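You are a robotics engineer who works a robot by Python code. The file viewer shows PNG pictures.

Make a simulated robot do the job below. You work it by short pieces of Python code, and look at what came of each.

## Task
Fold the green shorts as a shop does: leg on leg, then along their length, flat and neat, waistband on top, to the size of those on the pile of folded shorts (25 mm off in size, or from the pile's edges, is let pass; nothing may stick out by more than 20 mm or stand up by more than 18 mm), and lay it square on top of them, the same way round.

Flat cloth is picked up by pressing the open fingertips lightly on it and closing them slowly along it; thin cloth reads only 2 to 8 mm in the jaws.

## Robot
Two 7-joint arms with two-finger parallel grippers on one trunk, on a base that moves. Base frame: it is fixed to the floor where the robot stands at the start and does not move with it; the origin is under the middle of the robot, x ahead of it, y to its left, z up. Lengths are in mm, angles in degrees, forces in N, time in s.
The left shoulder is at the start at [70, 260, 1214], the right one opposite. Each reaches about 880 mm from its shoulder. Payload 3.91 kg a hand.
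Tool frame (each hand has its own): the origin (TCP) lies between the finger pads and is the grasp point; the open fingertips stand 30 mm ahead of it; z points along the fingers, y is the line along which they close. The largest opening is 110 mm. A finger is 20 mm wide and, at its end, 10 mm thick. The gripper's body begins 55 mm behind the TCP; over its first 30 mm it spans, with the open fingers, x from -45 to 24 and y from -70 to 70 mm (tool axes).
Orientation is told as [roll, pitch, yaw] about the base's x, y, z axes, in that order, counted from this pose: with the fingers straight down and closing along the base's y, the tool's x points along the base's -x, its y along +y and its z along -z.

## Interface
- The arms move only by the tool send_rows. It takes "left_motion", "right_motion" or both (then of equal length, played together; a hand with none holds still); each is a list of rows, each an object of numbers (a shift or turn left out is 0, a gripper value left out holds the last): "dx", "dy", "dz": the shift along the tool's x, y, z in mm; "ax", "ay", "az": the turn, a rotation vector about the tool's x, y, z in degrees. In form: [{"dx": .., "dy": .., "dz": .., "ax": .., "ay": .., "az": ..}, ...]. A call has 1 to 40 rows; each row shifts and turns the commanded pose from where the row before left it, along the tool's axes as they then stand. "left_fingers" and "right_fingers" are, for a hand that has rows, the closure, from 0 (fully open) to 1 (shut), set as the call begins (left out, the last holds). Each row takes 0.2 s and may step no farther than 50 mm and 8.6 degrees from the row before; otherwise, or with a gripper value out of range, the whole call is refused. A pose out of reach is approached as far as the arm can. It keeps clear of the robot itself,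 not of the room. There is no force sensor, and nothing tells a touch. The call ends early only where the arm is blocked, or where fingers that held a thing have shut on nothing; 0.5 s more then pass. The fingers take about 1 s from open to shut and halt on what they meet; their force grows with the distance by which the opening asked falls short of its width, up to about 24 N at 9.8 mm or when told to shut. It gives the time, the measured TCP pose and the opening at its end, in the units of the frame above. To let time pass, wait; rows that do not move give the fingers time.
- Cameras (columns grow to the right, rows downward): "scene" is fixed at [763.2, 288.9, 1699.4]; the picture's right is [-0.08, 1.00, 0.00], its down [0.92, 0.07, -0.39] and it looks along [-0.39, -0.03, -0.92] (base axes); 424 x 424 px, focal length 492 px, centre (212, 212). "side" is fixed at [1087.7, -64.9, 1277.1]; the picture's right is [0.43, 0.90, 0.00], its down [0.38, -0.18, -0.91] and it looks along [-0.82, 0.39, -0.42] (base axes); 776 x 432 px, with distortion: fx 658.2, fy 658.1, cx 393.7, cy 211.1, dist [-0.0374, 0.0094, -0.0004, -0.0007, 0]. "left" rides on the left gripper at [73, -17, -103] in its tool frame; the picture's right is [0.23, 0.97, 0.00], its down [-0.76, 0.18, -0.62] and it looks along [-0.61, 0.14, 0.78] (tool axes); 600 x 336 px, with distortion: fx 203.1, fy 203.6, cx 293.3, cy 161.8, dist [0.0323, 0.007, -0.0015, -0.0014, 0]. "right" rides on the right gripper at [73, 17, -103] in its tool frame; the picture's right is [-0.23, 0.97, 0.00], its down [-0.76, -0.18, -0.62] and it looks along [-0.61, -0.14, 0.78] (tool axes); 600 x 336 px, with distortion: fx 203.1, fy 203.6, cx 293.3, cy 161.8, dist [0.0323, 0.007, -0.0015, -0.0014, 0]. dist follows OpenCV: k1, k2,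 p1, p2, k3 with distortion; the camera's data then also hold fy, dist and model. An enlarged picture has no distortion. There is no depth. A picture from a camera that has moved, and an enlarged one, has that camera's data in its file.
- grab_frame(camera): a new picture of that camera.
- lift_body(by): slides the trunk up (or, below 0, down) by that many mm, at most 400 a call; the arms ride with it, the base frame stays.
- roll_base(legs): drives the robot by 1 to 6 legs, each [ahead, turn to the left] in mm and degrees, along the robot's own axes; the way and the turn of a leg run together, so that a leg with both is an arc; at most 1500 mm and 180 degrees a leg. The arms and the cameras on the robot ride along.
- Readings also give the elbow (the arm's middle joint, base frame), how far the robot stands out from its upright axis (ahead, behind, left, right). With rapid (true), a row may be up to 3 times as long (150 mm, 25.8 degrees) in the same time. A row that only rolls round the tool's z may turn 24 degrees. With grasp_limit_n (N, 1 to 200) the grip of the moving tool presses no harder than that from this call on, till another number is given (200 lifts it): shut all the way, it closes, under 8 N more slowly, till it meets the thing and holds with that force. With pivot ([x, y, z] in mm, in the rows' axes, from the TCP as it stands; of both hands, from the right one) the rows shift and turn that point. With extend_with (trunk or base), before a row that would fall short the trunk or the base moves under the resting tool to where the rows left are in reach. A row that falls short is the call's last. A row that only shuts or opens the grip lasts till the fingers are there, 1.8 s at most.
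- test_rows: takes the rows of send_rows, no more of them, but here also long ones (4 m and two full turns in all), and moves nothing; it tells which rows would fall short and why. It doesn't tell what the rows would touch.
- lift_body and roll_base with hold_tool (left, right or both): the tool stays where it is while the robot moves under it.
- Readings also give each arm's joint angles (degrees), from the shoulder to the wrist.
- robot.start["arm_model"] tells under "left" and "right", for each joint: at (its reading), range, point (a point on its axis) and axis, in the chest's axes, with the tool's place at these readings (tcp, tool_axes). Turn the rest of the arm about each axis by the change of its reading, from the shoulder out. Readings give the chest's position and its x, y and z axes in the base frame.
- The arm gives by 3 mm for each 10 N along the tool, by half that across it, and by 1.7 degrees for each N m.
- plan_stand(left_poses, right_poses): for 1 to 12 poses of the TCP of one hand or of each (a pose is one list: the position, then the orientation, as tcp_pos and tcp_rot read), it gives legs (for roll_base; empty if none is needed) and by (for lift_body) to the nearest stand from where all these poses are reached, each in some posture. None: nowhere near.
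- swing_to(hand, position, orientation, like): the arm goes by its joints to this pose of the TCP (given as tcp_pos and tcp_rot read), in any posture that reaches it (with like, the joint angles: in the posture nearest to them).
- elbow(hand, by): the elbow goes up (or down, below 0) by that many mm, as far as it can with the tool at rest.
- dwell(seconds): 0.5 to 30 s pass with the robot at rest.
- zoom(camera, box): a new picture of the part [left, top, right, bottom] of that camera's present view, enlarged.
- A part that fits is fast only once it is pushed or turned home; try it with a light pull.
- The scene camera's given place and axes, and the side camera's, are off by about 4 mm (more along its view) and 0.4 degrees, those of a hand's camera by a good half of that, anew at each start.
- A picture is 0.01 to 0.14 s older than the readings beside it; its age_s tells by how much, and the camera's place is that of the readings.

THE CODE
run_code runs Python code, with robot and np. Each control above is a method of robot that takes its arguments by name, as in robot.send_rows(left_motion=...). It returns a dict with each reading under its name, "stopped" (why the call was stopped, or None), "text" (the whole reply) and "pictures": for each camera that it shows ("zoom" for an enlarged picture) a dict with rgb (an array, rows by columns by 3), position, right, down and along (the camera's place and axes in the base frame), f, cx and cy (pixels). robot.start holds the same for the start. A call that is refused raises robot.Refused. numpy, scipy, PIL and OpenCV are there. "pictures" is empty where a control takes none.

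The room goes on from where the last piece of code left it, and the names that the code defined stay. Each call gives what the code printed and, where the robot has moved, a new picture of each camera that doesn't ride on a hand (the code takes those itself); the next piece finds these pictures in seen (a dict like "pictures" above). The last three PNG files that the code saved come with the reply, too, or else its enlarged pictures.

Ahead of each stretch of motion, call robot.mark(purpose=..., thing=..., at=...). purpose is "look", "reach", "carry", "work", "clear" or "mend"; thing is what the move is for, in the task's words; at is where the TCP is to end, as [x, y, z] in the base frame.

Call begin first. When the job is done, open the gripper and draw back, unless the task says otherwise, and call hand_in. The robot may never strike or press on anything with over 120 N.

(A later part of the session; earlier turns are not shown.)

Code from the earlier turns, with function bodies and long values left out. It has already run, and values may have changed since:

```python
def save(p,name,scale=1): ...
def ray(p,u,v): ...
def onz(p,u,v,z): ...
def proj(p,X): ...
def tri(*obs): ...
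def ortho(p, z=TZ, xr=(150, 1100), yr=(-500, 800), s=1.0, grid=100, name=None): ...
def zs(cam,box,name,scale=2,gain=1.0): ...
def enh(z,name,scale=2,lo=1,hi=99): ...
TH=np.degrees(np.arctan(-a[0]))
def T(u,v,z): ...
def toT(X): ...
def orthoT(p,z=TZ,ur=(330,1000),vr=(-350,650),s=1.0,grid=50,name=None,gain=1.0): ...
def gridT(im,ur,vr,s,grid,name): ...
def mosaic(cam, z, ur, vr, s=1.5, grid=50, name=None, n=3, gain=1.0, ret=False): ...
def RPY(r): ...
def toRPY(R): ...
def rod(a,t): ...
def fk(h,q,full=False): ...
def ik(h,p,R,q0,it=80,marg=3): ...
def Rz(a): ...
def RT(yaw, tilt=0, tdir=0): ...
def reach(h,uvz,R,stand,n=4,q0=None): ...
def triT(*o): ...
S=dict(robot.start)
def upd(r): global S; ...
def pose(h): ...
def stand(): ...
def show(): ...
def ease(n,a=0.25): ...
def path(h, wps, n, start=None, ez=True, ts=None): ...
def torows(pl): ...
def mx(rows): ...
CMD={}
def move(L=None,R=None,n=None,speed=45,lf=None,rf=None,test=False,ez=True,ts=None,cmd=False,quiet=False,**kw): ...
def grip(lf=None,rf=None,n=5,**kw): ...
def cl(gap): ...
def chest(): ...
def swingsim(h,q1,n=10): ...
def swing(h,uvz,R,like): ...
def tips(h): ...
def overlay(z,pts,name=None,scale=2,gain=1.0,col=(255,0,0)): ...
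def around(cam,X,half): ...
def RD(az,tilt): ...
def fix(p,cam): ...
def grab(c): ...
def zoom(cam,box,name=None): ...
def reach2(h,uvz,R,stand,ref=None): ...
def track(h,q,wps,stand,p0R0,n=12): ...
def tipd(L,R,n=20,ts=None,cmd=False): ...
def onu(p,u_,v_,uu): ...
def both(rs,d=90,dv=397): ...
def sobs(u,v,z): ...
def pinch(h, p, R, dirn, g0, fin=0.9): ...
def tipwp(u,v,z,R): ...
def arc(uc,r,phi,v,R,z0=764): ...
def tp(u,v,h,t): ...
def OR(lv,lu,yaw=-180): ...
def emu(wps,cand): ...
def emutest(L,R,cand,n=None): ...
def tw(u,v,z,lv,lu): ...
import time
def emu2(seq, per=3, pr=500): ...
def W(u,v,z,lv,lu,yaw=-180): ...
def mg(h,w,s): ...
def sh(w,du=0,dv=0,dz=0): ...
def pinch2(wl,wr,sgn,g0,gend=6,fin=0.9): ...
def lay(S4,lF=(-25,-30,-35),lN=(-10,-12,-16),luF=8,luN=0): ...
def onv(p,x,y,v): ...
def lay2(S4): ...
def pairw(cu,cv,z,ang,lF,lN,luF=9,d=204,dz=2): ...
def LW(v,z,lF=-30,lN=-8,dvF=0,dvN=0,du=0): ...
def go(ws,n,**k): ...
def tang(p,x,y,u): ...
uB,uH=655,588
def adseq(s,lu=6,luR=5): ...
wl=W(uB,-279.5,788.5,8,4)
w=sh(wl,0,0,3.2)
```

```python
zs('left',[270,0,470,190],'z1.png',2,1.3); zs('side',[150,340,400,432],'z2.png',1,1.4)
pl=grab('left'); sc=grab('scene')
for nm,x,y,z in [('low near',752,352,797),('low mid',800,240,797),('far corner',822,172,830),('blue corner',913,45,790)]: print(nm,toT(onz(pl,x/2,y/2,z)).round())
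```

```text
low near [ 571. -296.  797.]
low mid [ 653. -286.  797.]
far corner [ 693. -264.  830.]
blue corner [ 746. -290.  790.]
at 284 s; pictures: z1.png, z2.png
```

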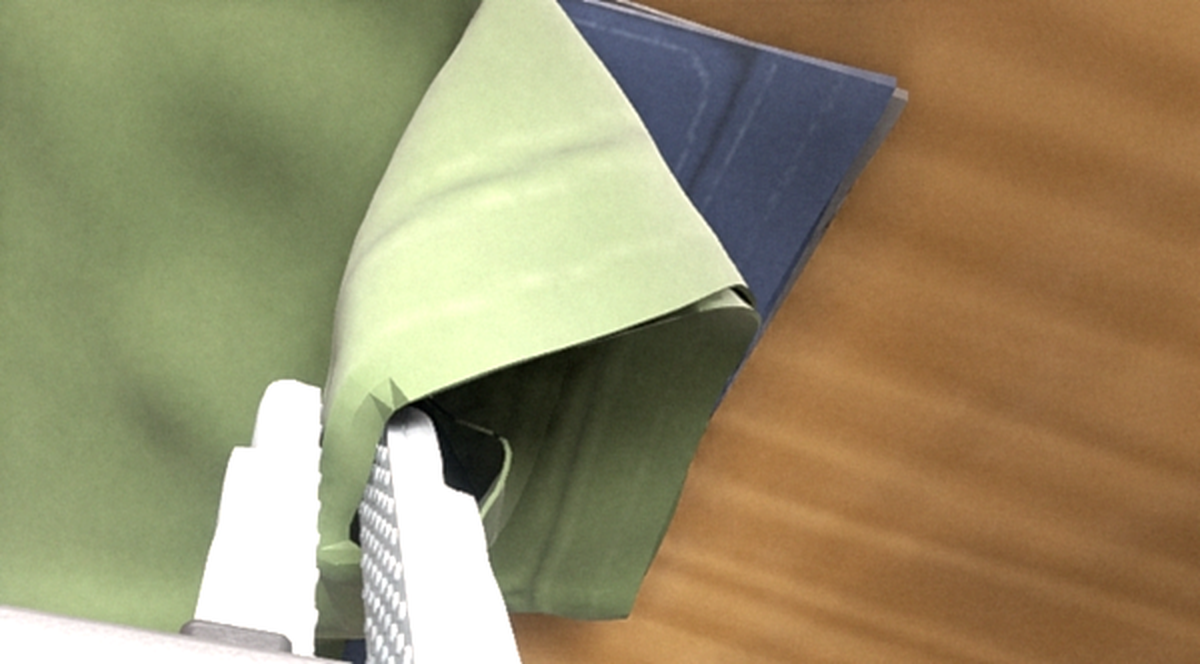

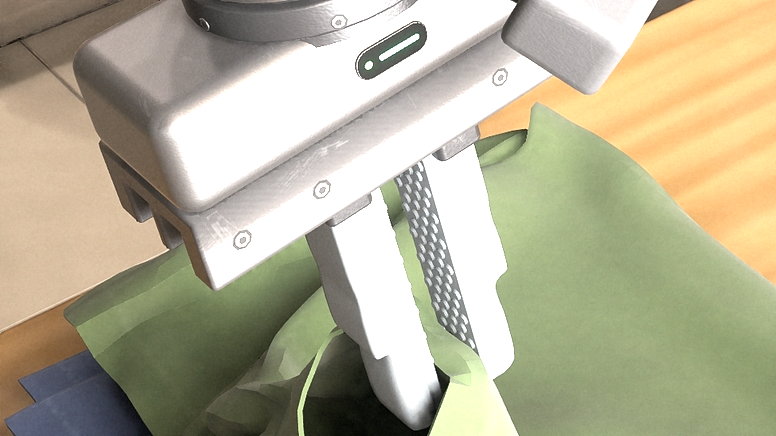

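```python
robot.mark(purpose='mend',thing='lay the upper half of the waistband back',at=list(T(uB,-268,835)))
move([W(uB-8,-225,850,8,4),W(uB,-262,808,8,4)],n=8,cmd=True)
save(grab('left'),'l.png',2); zs('scene',[0,290,134,424],'z2.png',2,1.1)
```

```text
rows 8
t 285.9 stopped None stand [ 205.6  147.9  -52.3 1234.1]
left T [ 652.2 -266.   838.5] z [  7.  14. -99.] x [100.  -1.   7.] gap 11.2 q [88.8, -6.3, -129.9, 52.6, -65.6, 21.9, 24.4] elb [ 632.  -85. 1206.]
right T [ 418.8 -325.7  929.1] z [  0.  17. -99.] x [100.   0.   0.] gap 66.1 q [98.5, 17.5, -113.7, 96.1, -63.7, 14.6, -63.7] elb [ 199. -412. 1276.]
at 286 s; pictures: scene, side, l.png, z2.png
```

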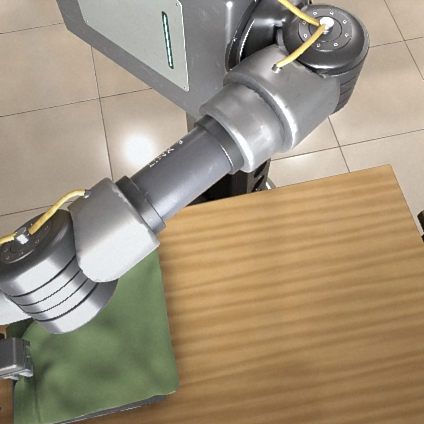

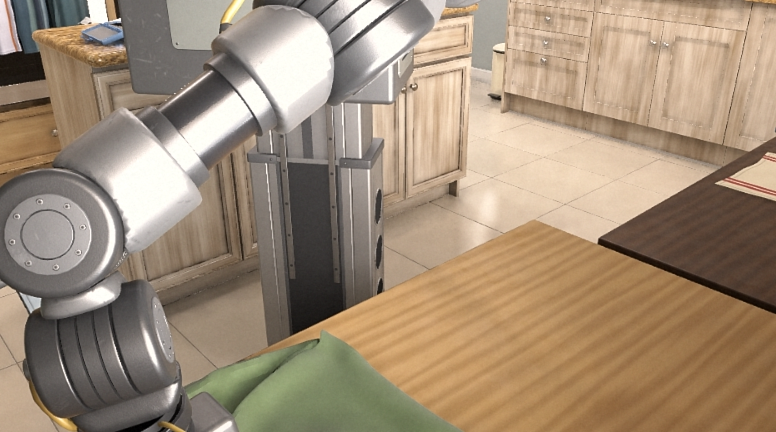

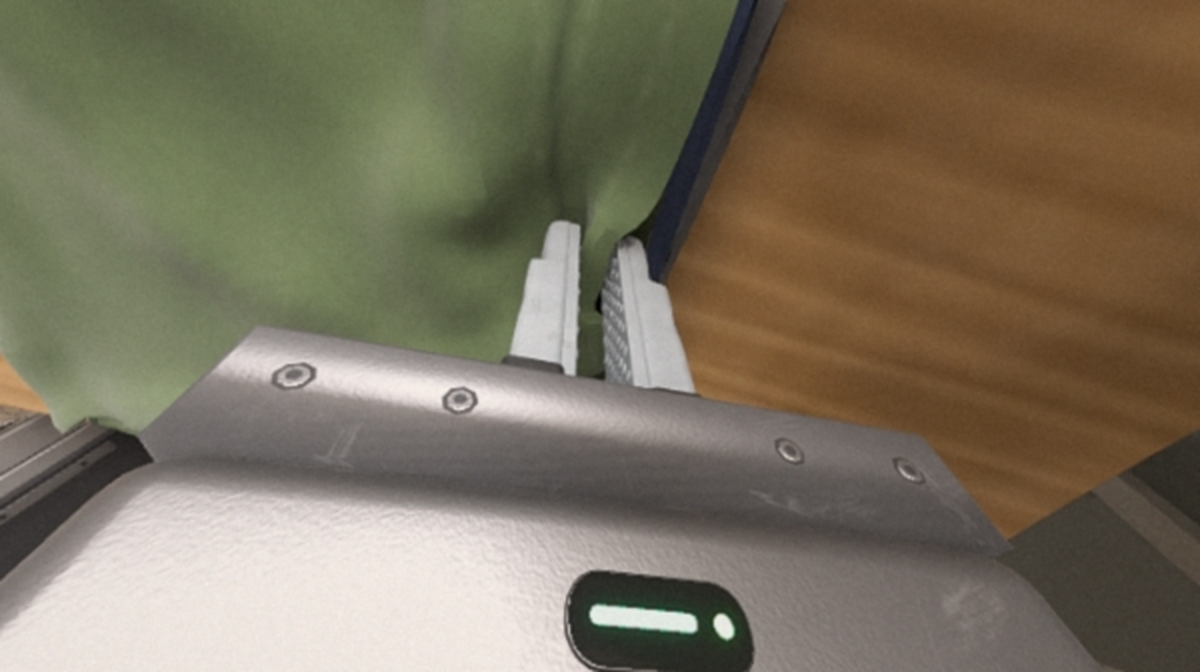

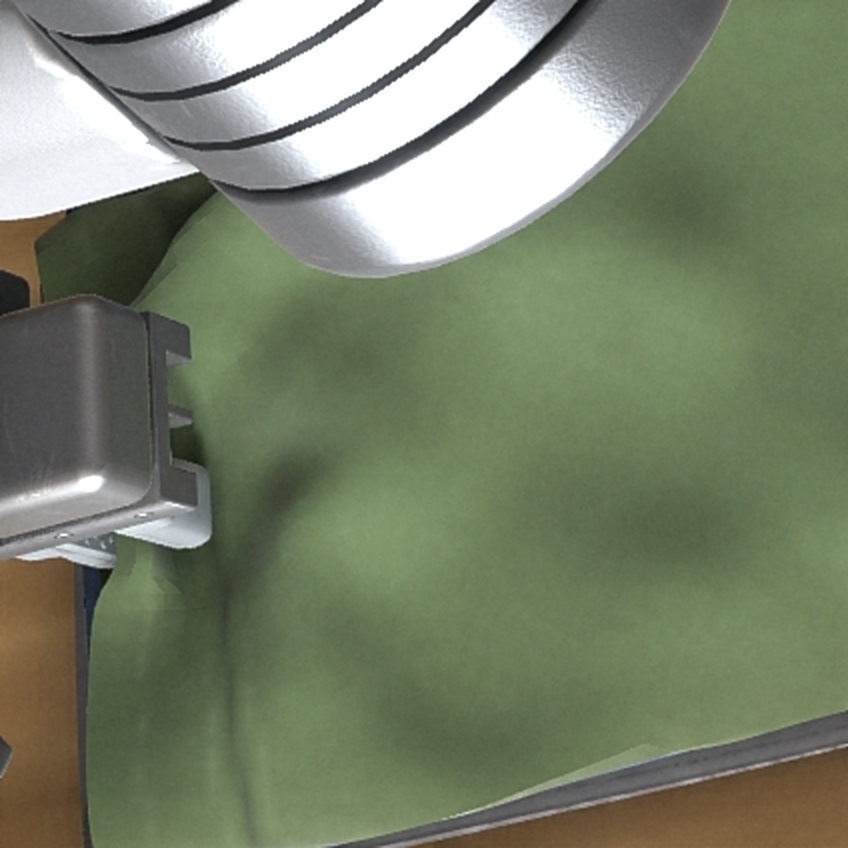

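```python
robot.mark(purpose='mend',thing='grip all layers of the waistband',at=list(T(uB,-272,818)))
move([W(uB,-264,804,8,4),W(uB,-269,813,7,4)],n=4,cmd=True,lf=cl(70))
save(grab('left'),'l.png',2); zs('left',[210,40,410,200],'z1.png',2,1.3); zs('scene',[0,290,134,424],'z2.png',2,1.1)
```

```text
rows 4
t 287.1 stopped None stand [ 205.6  147.9  -52.3 1234.1]
left T [ 652.3 -272.5  842.6] z [  7.  12. -99.] x [100.  -1.   7.] gap 70.0 q [89.1, -6.3, -129.5, 52.3, -65.3, 21.5, 24.5] elb [ 631.  -85. 1209.]
right T [ 418.8 -325.7  929. ] z [  0.  17. -99.] x [100.   0.   0.] gap 66.1 q [98.4, 17.5, -113.7, 96.1, -63.7, 14.6, -63.7] elb [ 199. -412. 1276.]
at 287 s; pictures: scene, side, l.png, z1.png, z2.png
```

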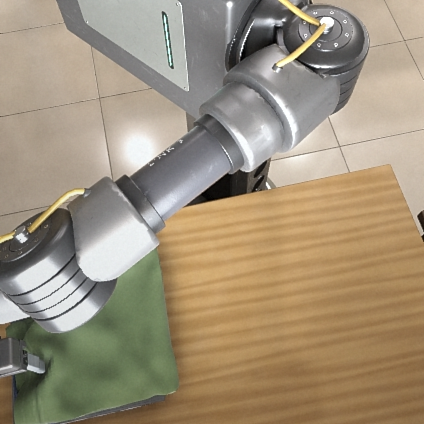

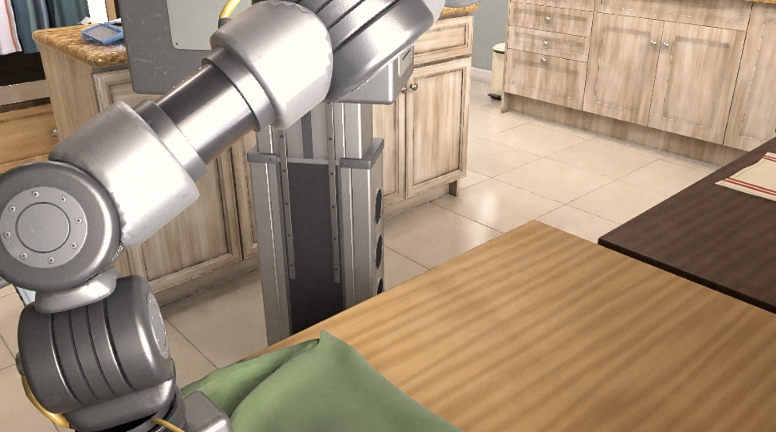

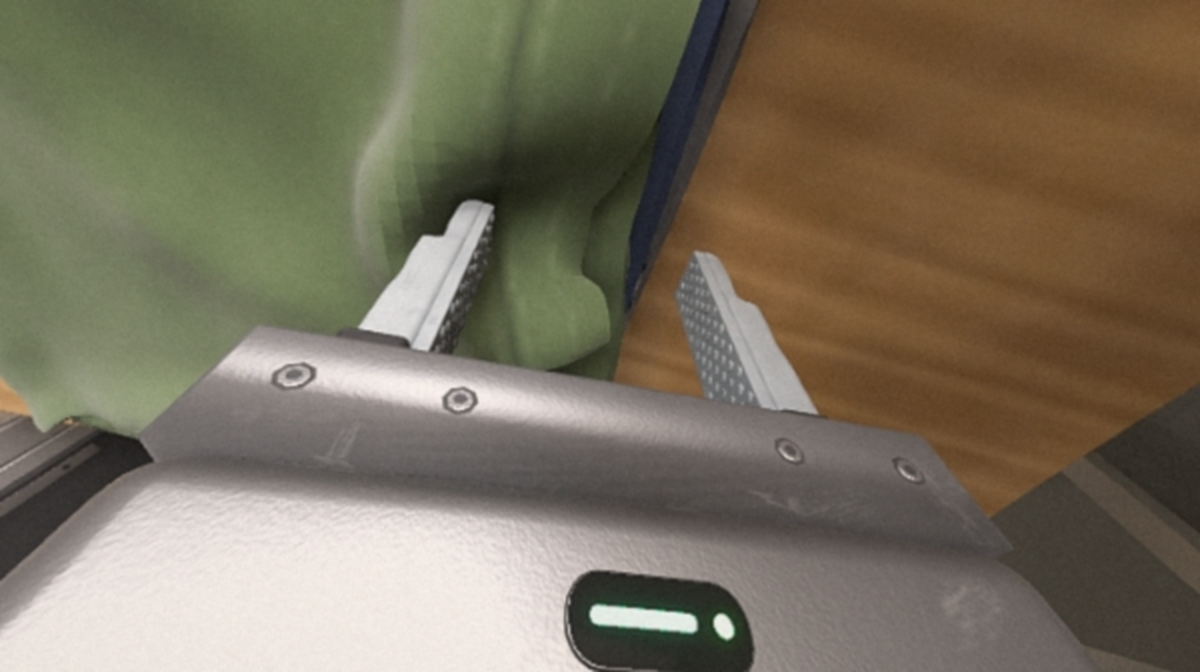

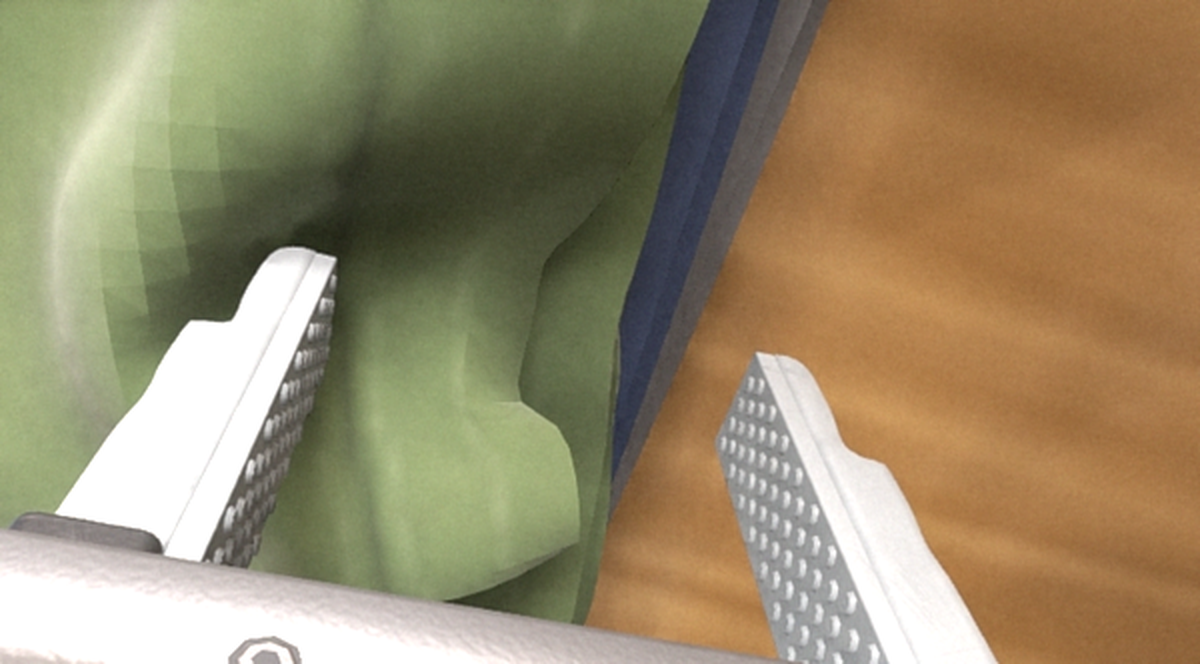

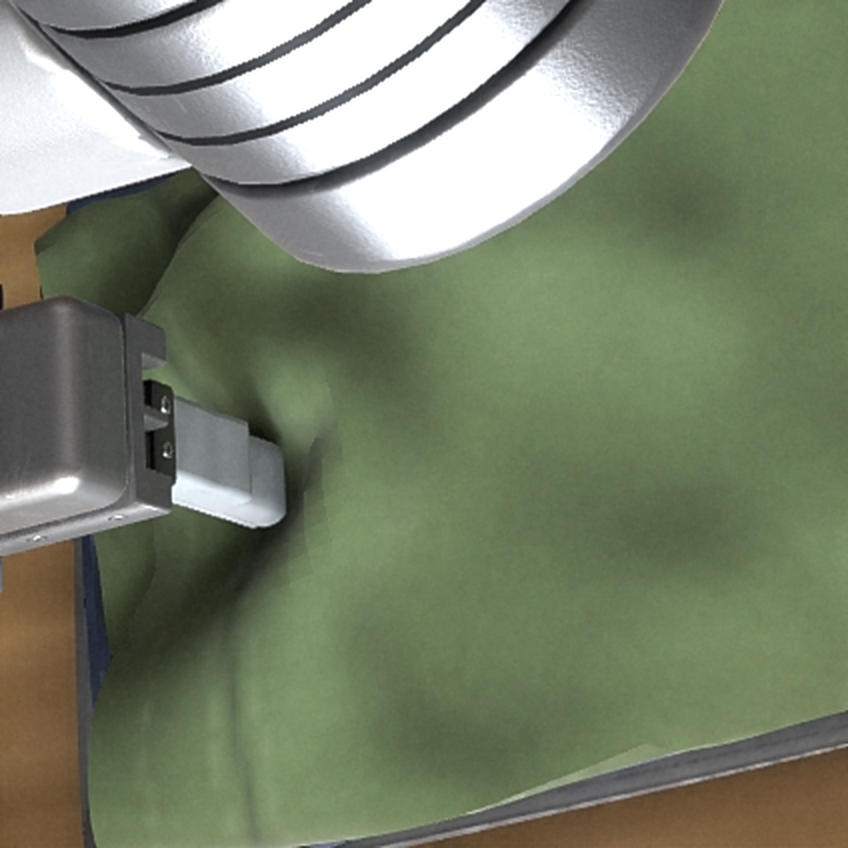

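```python
move([W(uB,-282,822,7,4),W(uB-5,-285,868,7,4)],n=5,cmd=True)
save(grab('left'),'l.png',2); zs('left',[200,20,400,200],'z1.png',2,1.3); zs('scene',[0,290,134,424],'z2.png',2,1.1)
```

```text
rows 5
t 288.5 stopped None stand [ 205.6  147.9  -52.3 1234.1]
left T [ 647.4 -288.4  898.6] z [  7.  12. -99.] x [100.  -1.   7.] gap 70.0 q [94.4, -7.9, -128.0, 51.7, -69.6, 25.7, 23.2] elb [ 621.  -92. 1244.]
right T [ 418.8 -325.7  929. ] z [  0.  17. -99.] x [100.   0.   0.] gap 66.1 q [98.4, 17.5, -113.7, 96.1, -63.7, 14.6, -63.7] elb [ 199. -412. 1276.]
at 289 s; pictures: scene, side, l.png, z1.png, z2.png
```

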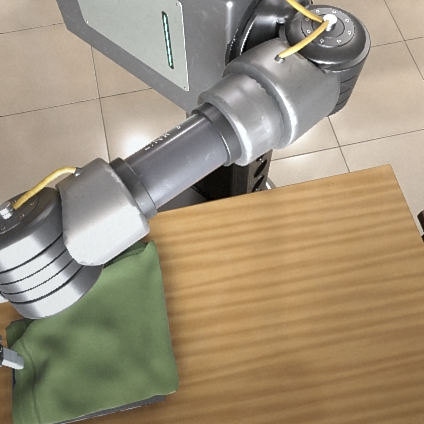

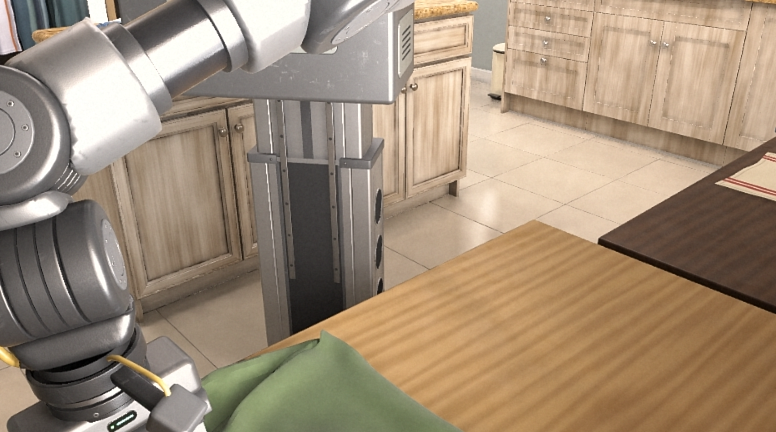

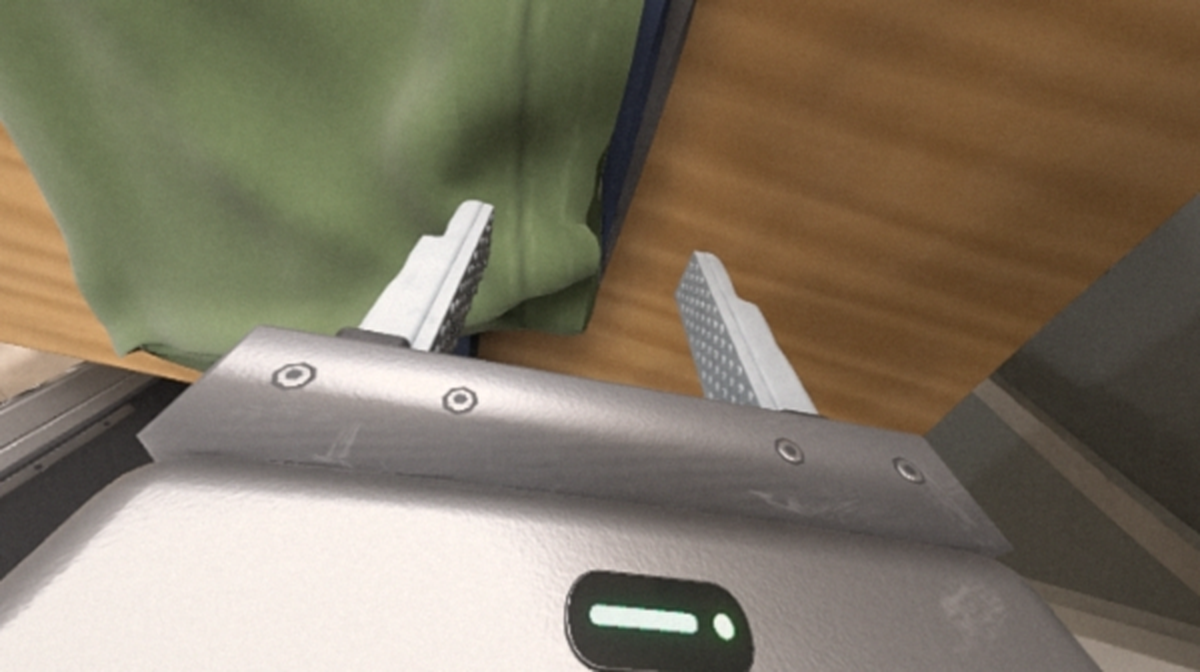

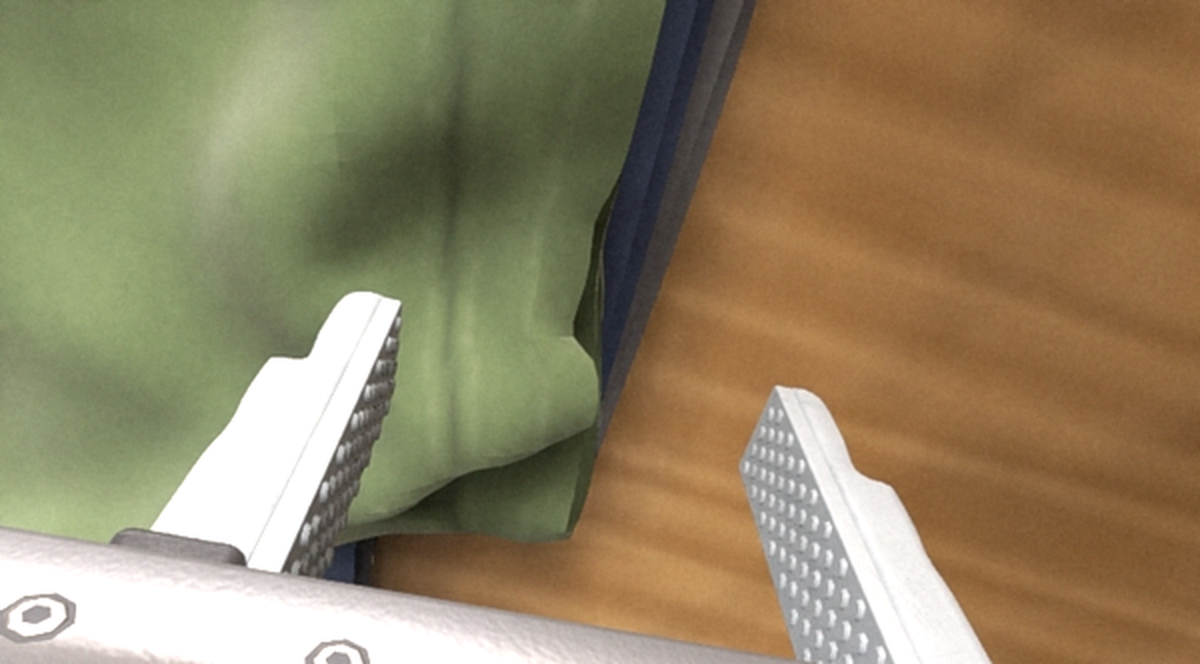

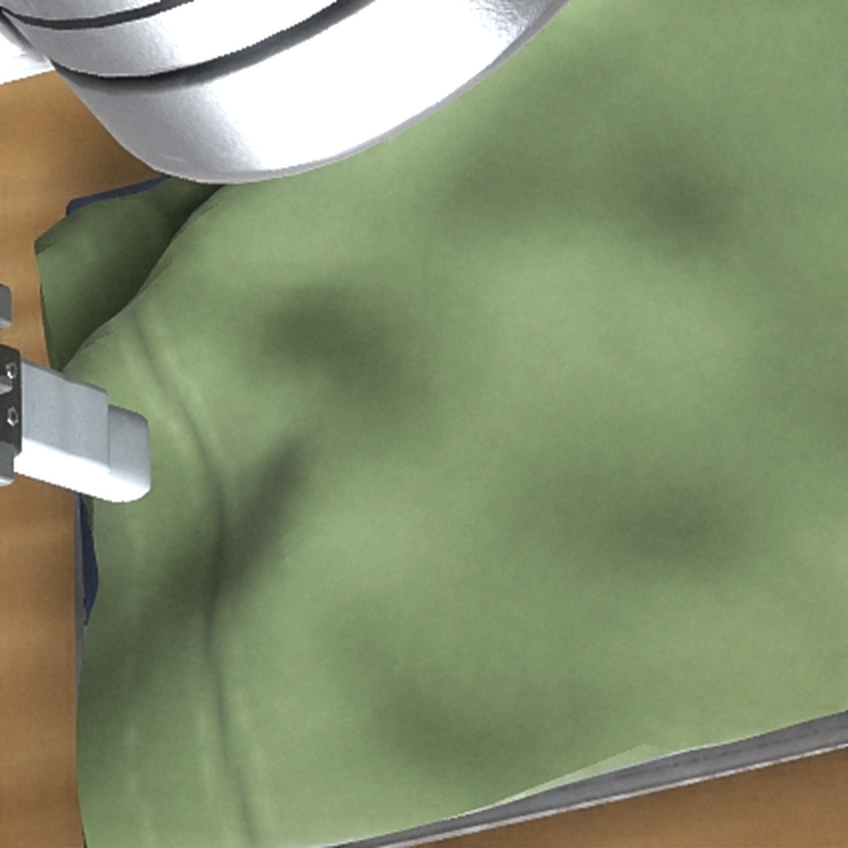

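```python
F,N=709,507
for h1,h2 in [(-22,-39),(-26,-41)]:
    S1=(205.6,147.9,h1,1234);S2=(205.6,147.9,h2,1234)
    seq=[(S1,W(F,-150,870,-5,6),W(N,-150,880,0,0)),(S1,W(F,-23,840,-15,6),W(N,-15,840,-15,0)),(S1,W(F,-23,790,-15,6),W(N,-15,790,-15,0)),
         (S1,W(F,-120,900,-20,6),W(N,-120,900,-10,0)),(S1,W(F,-200,1060,-25,6),W(N,-200,1060,-5,0)),
         (S2,W(F,-385,1050,-32,9),W(N,-385,1050,-5,0)),(S2,W(F,-370,1010,-32,9),W(N,-370,1010,-5,0)),(S2,W(F,-260,925,-35,9),W(N,-260,925,-8,0)),
         (S2,W(F,-80,810,-50,9),W(N,-68,803,-12,0)),(S2,W(F,-35,815,-50,9),W(N,-35,810,-5,0))]
    print(h1,h2); emu2(seq,per=3,pr=500)
    print([mg('left',seq[i][1],seq[i][0]) for i in (2,4,5,6,8)],[mg('right',seq[i][2],seq[i][0]) for i in (2,4,5,8,9)])
```

```text
-22 -39
every row is in reach
[(28, 11, -56), (17, -6, -67), (13, -10, -66), (17, -6, -64), (32, 40, -31)] [(8, -15, -76), (12, 28, -71), (15, 21, -69), (5, -18, -75), (7, -16, -73)]
-26 -41
every row is in reach
[(28, 16, -56), (22, -1, -60), (17, -6, -67), (21, -2, -60), (31, 42, -30)] [(5, -18, -76), (15, 23, -69), (15, 18, -69), (3, -20, -76), (5, -18, -73)]
at 289 s; pictures: scene, side
```

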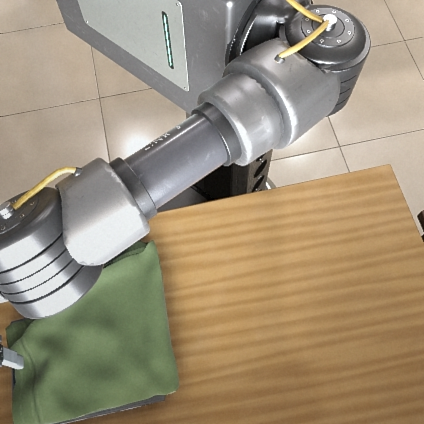

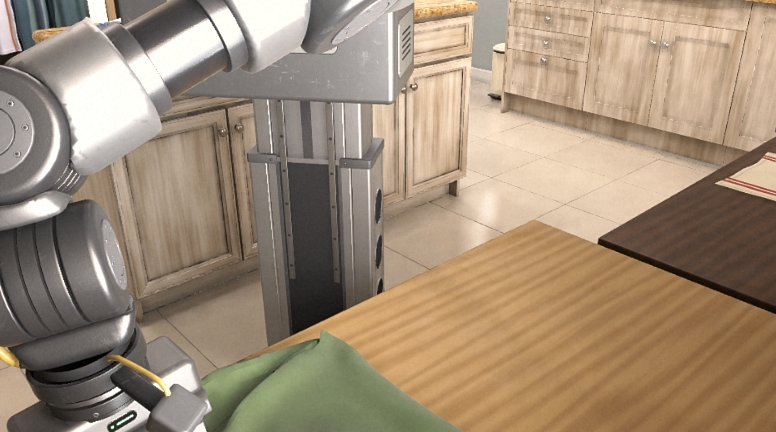

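```python
robot.mark(purpose='mend',thing='fold of the green shorts, to shorten it',at=list(T(F,-23,827)))
upd(robot.roll_base(legs=[[0,18]])); time.sleep(1.0); pA=grab('left'); upd(robot.dwell(seconds=0.5)); show()
pA=grab('left'); pAr=grab('right')
L=[W(F,-24,845,-3,5)]; R=[W(N,-18,845,-3,0)]
r=move(L,R,test=True)
if 'every row' in r['text']:
    move(L,R,lf=cl(60),rf=cl(66))
    save(grab('left'),'l.png',2); save(grab('right'),'r.png',2); mosaic('scene',800,(400,800),(-350,80),s=2.2,name='m1.png',grid=50)
```

```text
t 290.8 stopped None stand [ 204.1  148.4  -34.5 1234.1]
left T [ 760.2 -131.5  897.9] z [  3.  14. -99.] x [95. 30.  7.] gap 70.0 q [94.3, -7.9, -128.0, 51.6, -69.6, 25.7, 23.2] elb [ 674.   48. 1243.]
right T [ 554.3 -237.6  929. ] z [ -5.  16. -99.] x [95. 31.  0.] gap 66.1 q [98.4, 17.5, -113.7, 96.1, -63.7, 14.6, -63.7] elb [ 370. -386. 1276.]
7 [39.2  3.7] every row is in reach
rows 7
t 293.4 stopped None stand [ 204.1  148.4  -34.4 1234.9]
left T [705.7 -23.  874.9] z [  9.  -5. -99.] x [100.   1.   9.] gap 60.1 q [95.9, 16.1, -121.0, 102.6, -60.0, -6.4, 29.5] elb [ 762.  178. 1257.]
right T [507.3 -15.3 875.1] z [   0.   -5. -100.] x [100.   0.   0.] gap 66.1 q [90.3, -13.2, -111.2, 108.8, -72.6, -6.7, -3.4] elb [ 479. -218. 1225.]
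at 293 s; pictures: scene, side, l.png, r.png, m1.png
```

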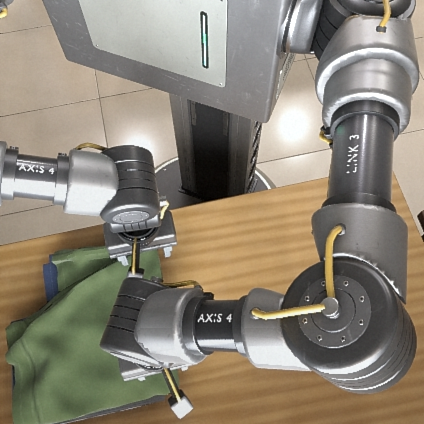

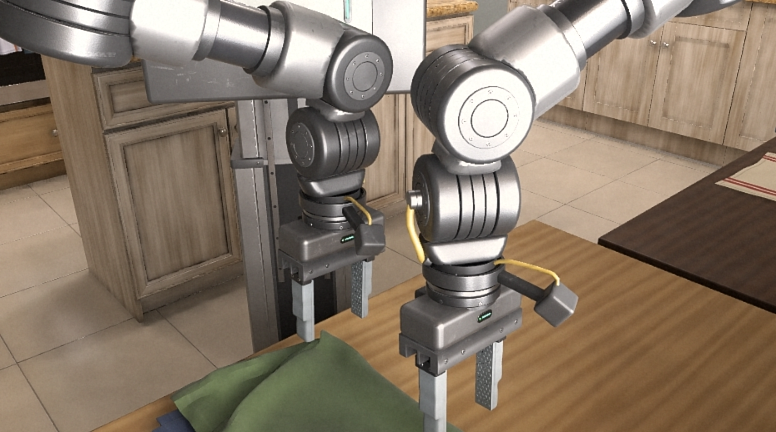

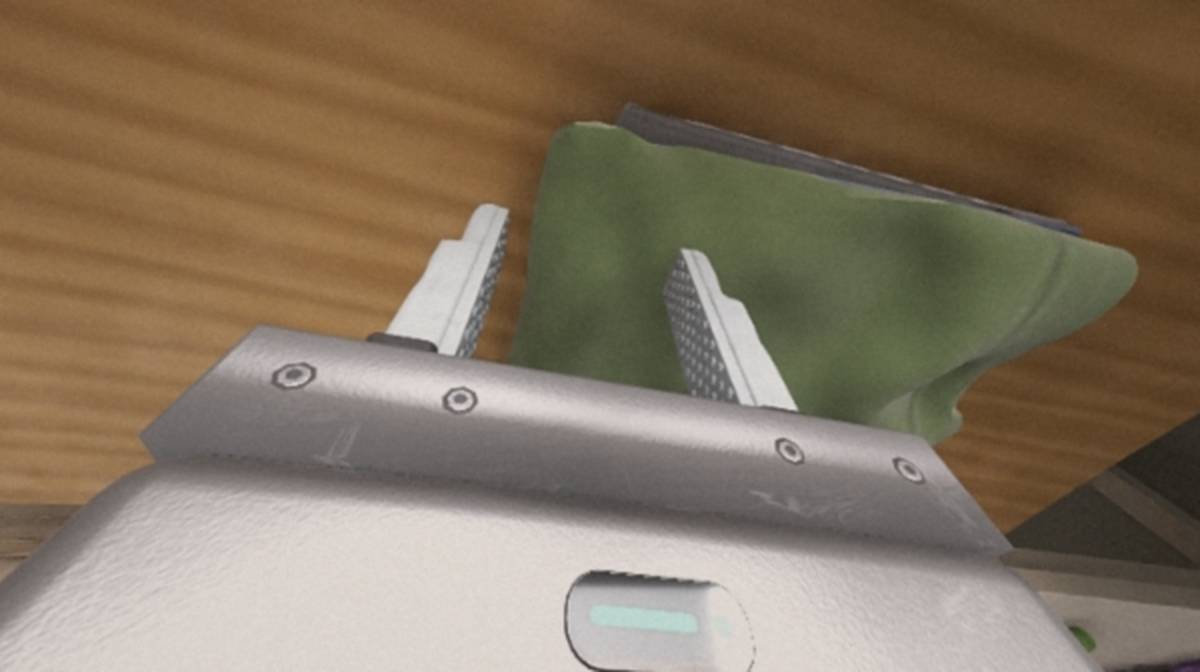

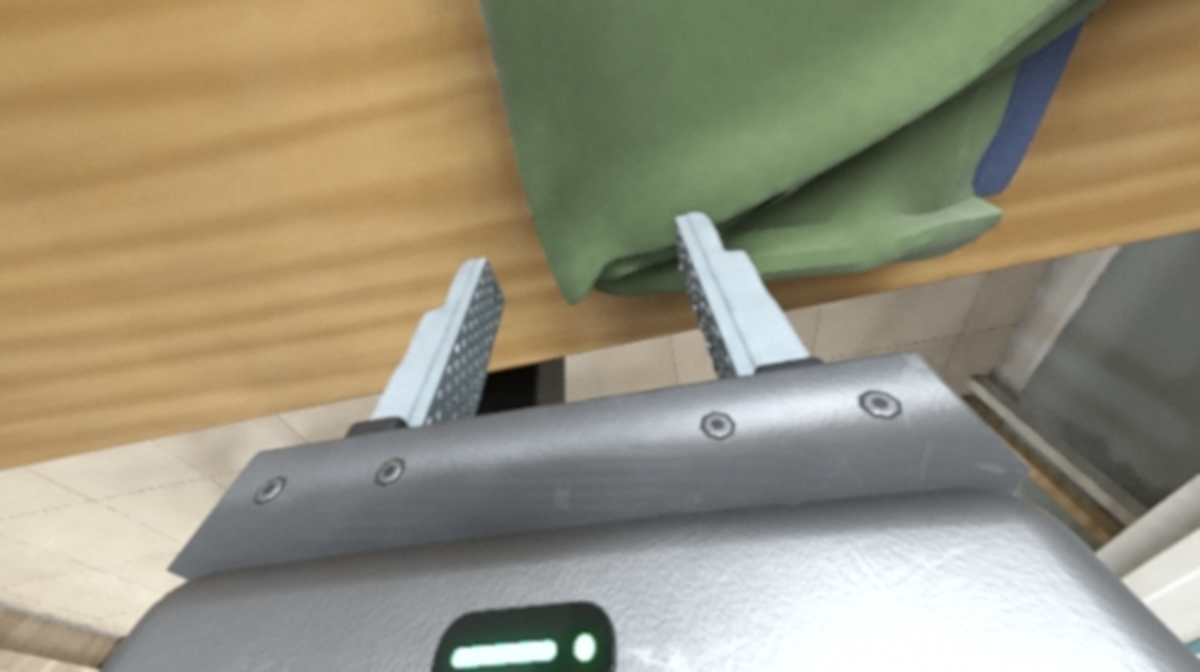

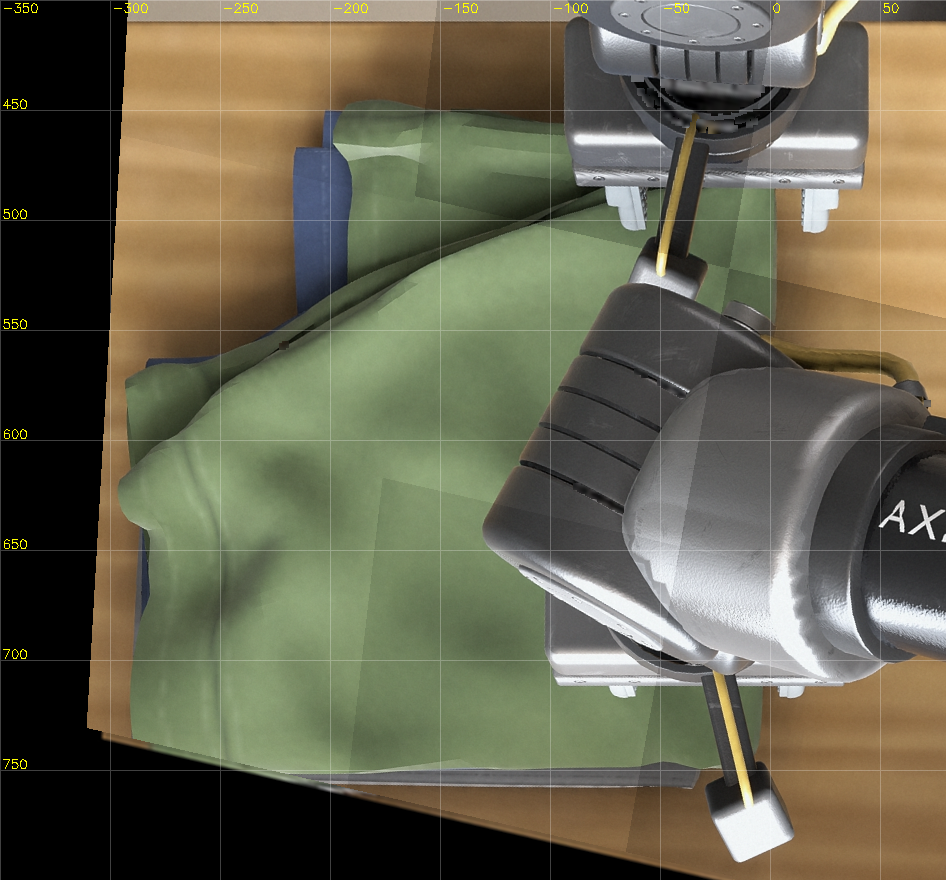

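```python
N=509
wl=W(F,-24,795,-3,5); wr=W(N,-18.5,794,-3,0)
move([wl],[wr],n=5,cmd=True)
for h in ('left','right'): print(h,toT(pose(h)[0]-CMD[h][0]).round(1),[toT(t).round(1) for t in tips(h)])
zs('side',[240,290,500,432],'z1.png',1,1.4); save(grab('left'),'l.png',2); save(grab('right'),'r.png',2)
```

```text
rows 5
t 294.8 stopped None stand [ 204.1  148.4  -34.5 1233. ]
left T [706.  -23.1 828.8] z [  9.  -6. -99.] x [100.   1.   9.] gap 60.1 q [91.1, 15.1, -123.6, 98.3, -55.9, -9.6, 26.5] elb [ 760.  172. 1223.]
right T [509.1 -15.8 827.2] z [   0.   -6. -100.] x [100.  -0.   0.] gap 66.2 q [84.9, -14.1, -115.9, 103.0, -70.5, -10.8, -7.6] elb [ 480. -211. 1188.]
OFF left [-0.4 -0.6  4. ]
OFF right [0.1 1.1 3.2]
left [-0.4 -0.6  4. ] [array([698.6,   5. , 796.2]), array([718.5,   5.1, 798. ]), array([698.8, -55. , 800. ]), array([718.7, -54.9, 801.7])]
right [0.1 1.1 3.2] [array([499.2,  15.4, 795.2]), array([519.2,  15.4, 795.3]), array([499.1, -50.7, 799.3]), array([519.1, -50.7, 799.3])]
at 295 s; pictures: scene, side, z1.png, l.png, r.png
```

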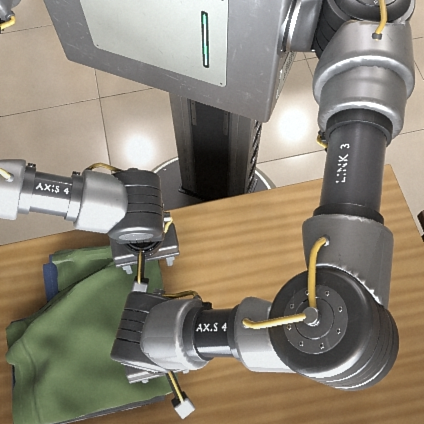

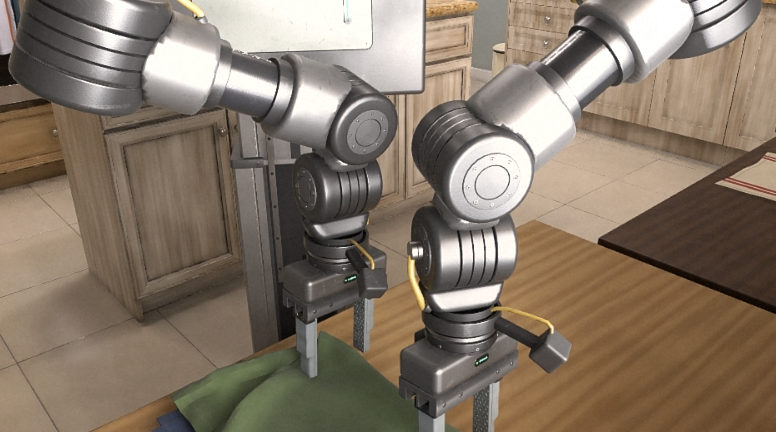

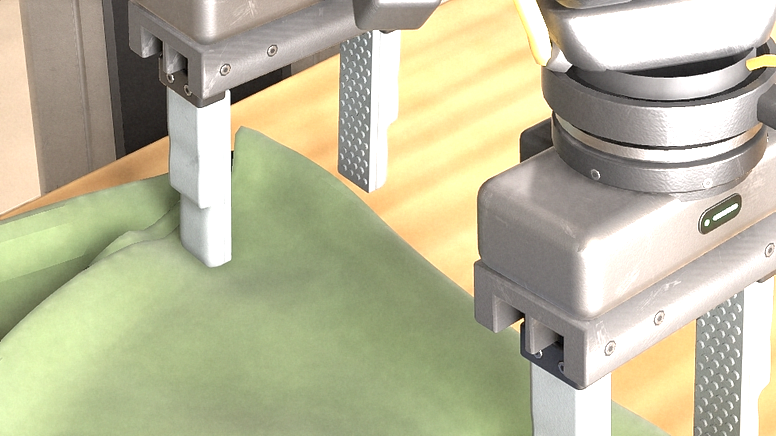

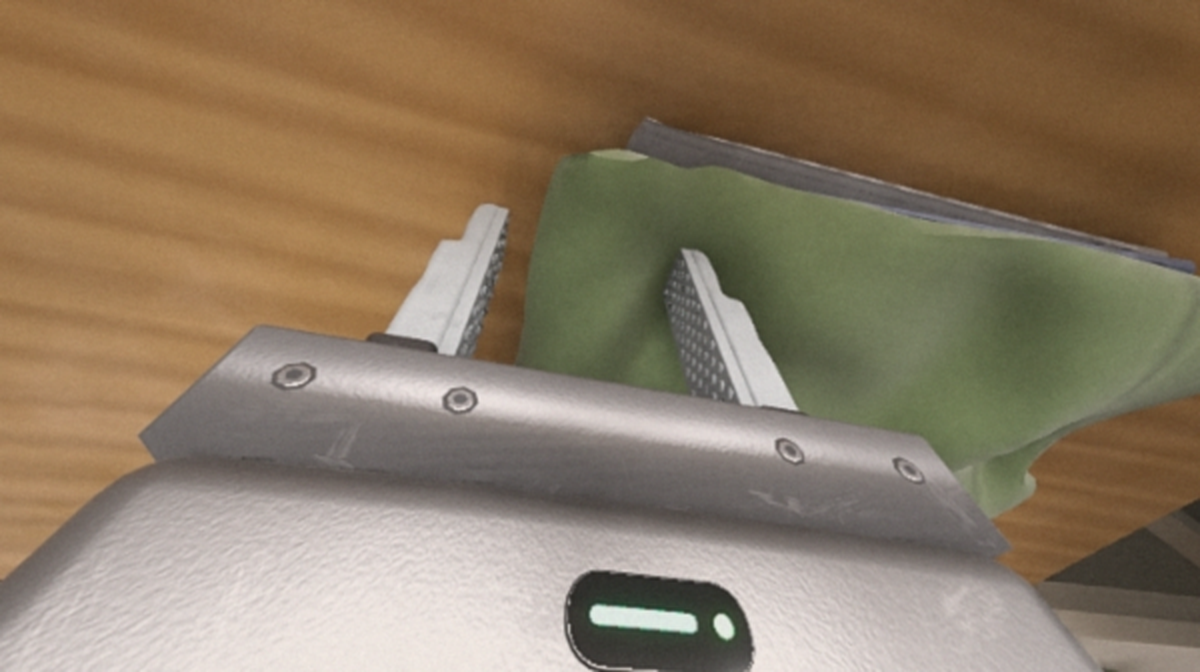

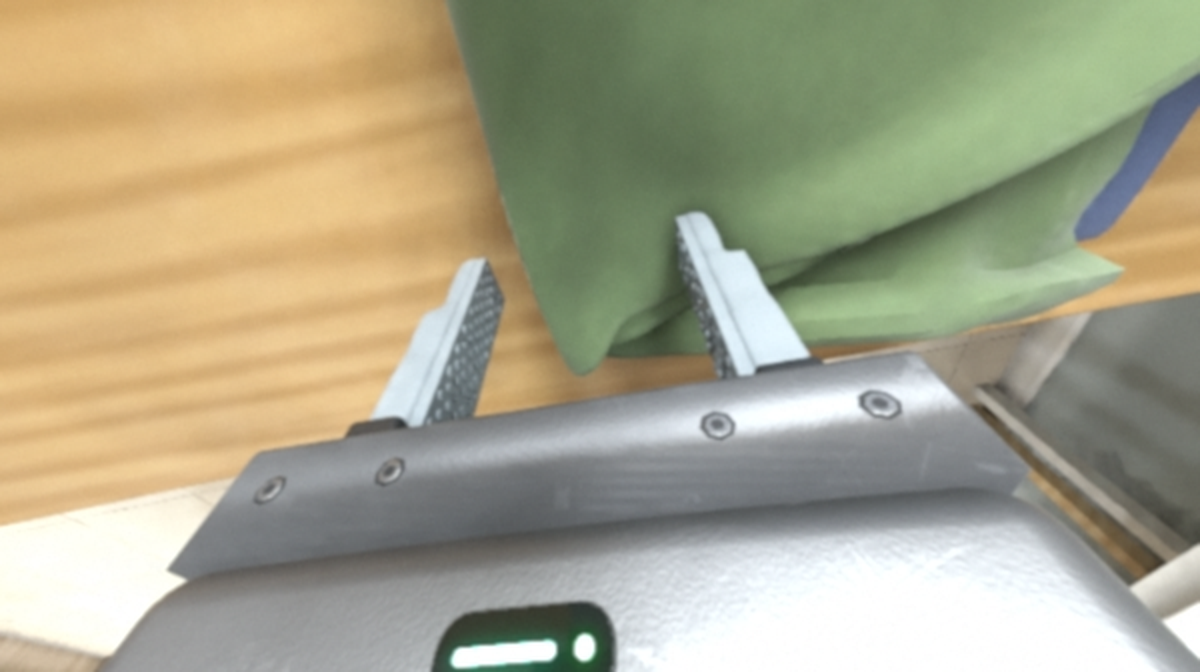

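```python
def WI(u,vi,zi,g,lv,lu=0,sgn=1):
    # waypoint from the inner pad edge (u,vi,zi); the outer finger lies on the side sgn (in v)
    R=OR(lv,lu); y=(Rz(-TH)@R)[:,1]; y=y*np.sign(y[1])*sgn
    c=np.array([u,vi,zi])+y*g/2
    return tipwp(*c,R)
a=[WI(F,-55,799,60,-8,5)]; b=[WI(N,-51,797.6,66,-12.5,0)]
r=move(a,b,test=True,n=3,cmd=True)
if 'every row' in r['text']:
    move(a,b,n=3,cmd=True)
    for h in ('left','right'): print(h,toT(pose(h)[0]-CMD[h][0]).round(1),[toT(t).round(1) for t in tips(h)])
    move([WI(F,-55,799,38,-8,5)],[WI(N,-51,797.6,40,-12,0)],n=2,cmd=True,lf=cl(38),rf=cl(40))
    for h in ('left','right'): print(h,toT(pose(h)[0]-CMD[h][0]).round(1),[toT(t).round(1) for t in tips(h)])
    zs('side',[260,300,400,400],'z1.png',1,1.4); zs('left',[220,50,400,190],'z2.png',2,1.2); zs('right',[200,60,400,200],'z3.png',2,1.0)
```

```text
3 [2.3 3.4] every row is in reach
rows 3
t 295.9 stopped None stand [ 204.1  148.4  -34.5 1232.7]
left T [706.3 -21.4 826.8] z [  9. -14. -99.] x [100.   2.   9.] gap 59.9 q [90.3, 18.6, -123.1, 101.5, -52.1, -14.0, 25.1] elb [ 769.  193. 1218.]
right T [509.2 -11.1 821.6] z [  0. -22. -98.] x [100.  -0.   0.] gap 66.4 q [84.8, -22.2, -118.9, 98.4, -76.8, -9.4, -2.5] elb [ 490. -160. 1187.]
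OFF left [-0.1 -0.3  2.4]
OFF right [0.2 1.1 1.9]
left [-0.1 -0.3  2.4] [array([698.9,   3.8, 792. ]), array([718.8,   4.1, 793.8]), array([699.1, -55.5, 800.7]), array([719. , -55.2, 802.4])]
right [0.2 1.1 1.9] [array([499.4,  14.6, 785. ]), array([519.4,  14.6, 785. ]), array([499.2, -50.1, 799.7]), array([519.2, -50.2, 799.7])]
rows 2
t 297.0 stopped None stand [ 204.1  148.4  -34.4 1232.8]
left T [706.1 -31.1 828. ] z [  9. -14. -99.] x [100.   1.   9.] gap 37.8 q [90.2, 17.4, -122.6, 99.9, -52.4, -13.2, 25.0] elb [ 765.  185. 1218.]
right T [509.3 -23.4 824.7] z [  0. -21. -98.] x [100.  -0.   0.] gap 38.5 q [85.5, -20.1, -118.7, 100.0, -76.4, -9.7, -3.2] elb [ 489. -173. 1191.]
OFF left [-0.2  0.9  2. ]
OFF right [0.3 1.8 1.9]
left [-0.2  0.9  2. ] [array([698.9, -16.9, 794.8]), array([718.8, -16.6, 796.6]), array([698.9, -54.3, 800.3]), array([718.8, -54. , 802.1])]
right [0.3 1.8 1.9] [array([499.4, -11. , 791.2]), array([519.4, -11. , 791.3]), array([499.3, -48.6, 799.5]), array([519.3, -48.6, 799.6])]
at 297 s; pictures: scene, side, z1.png, z2.png, z3.png
```

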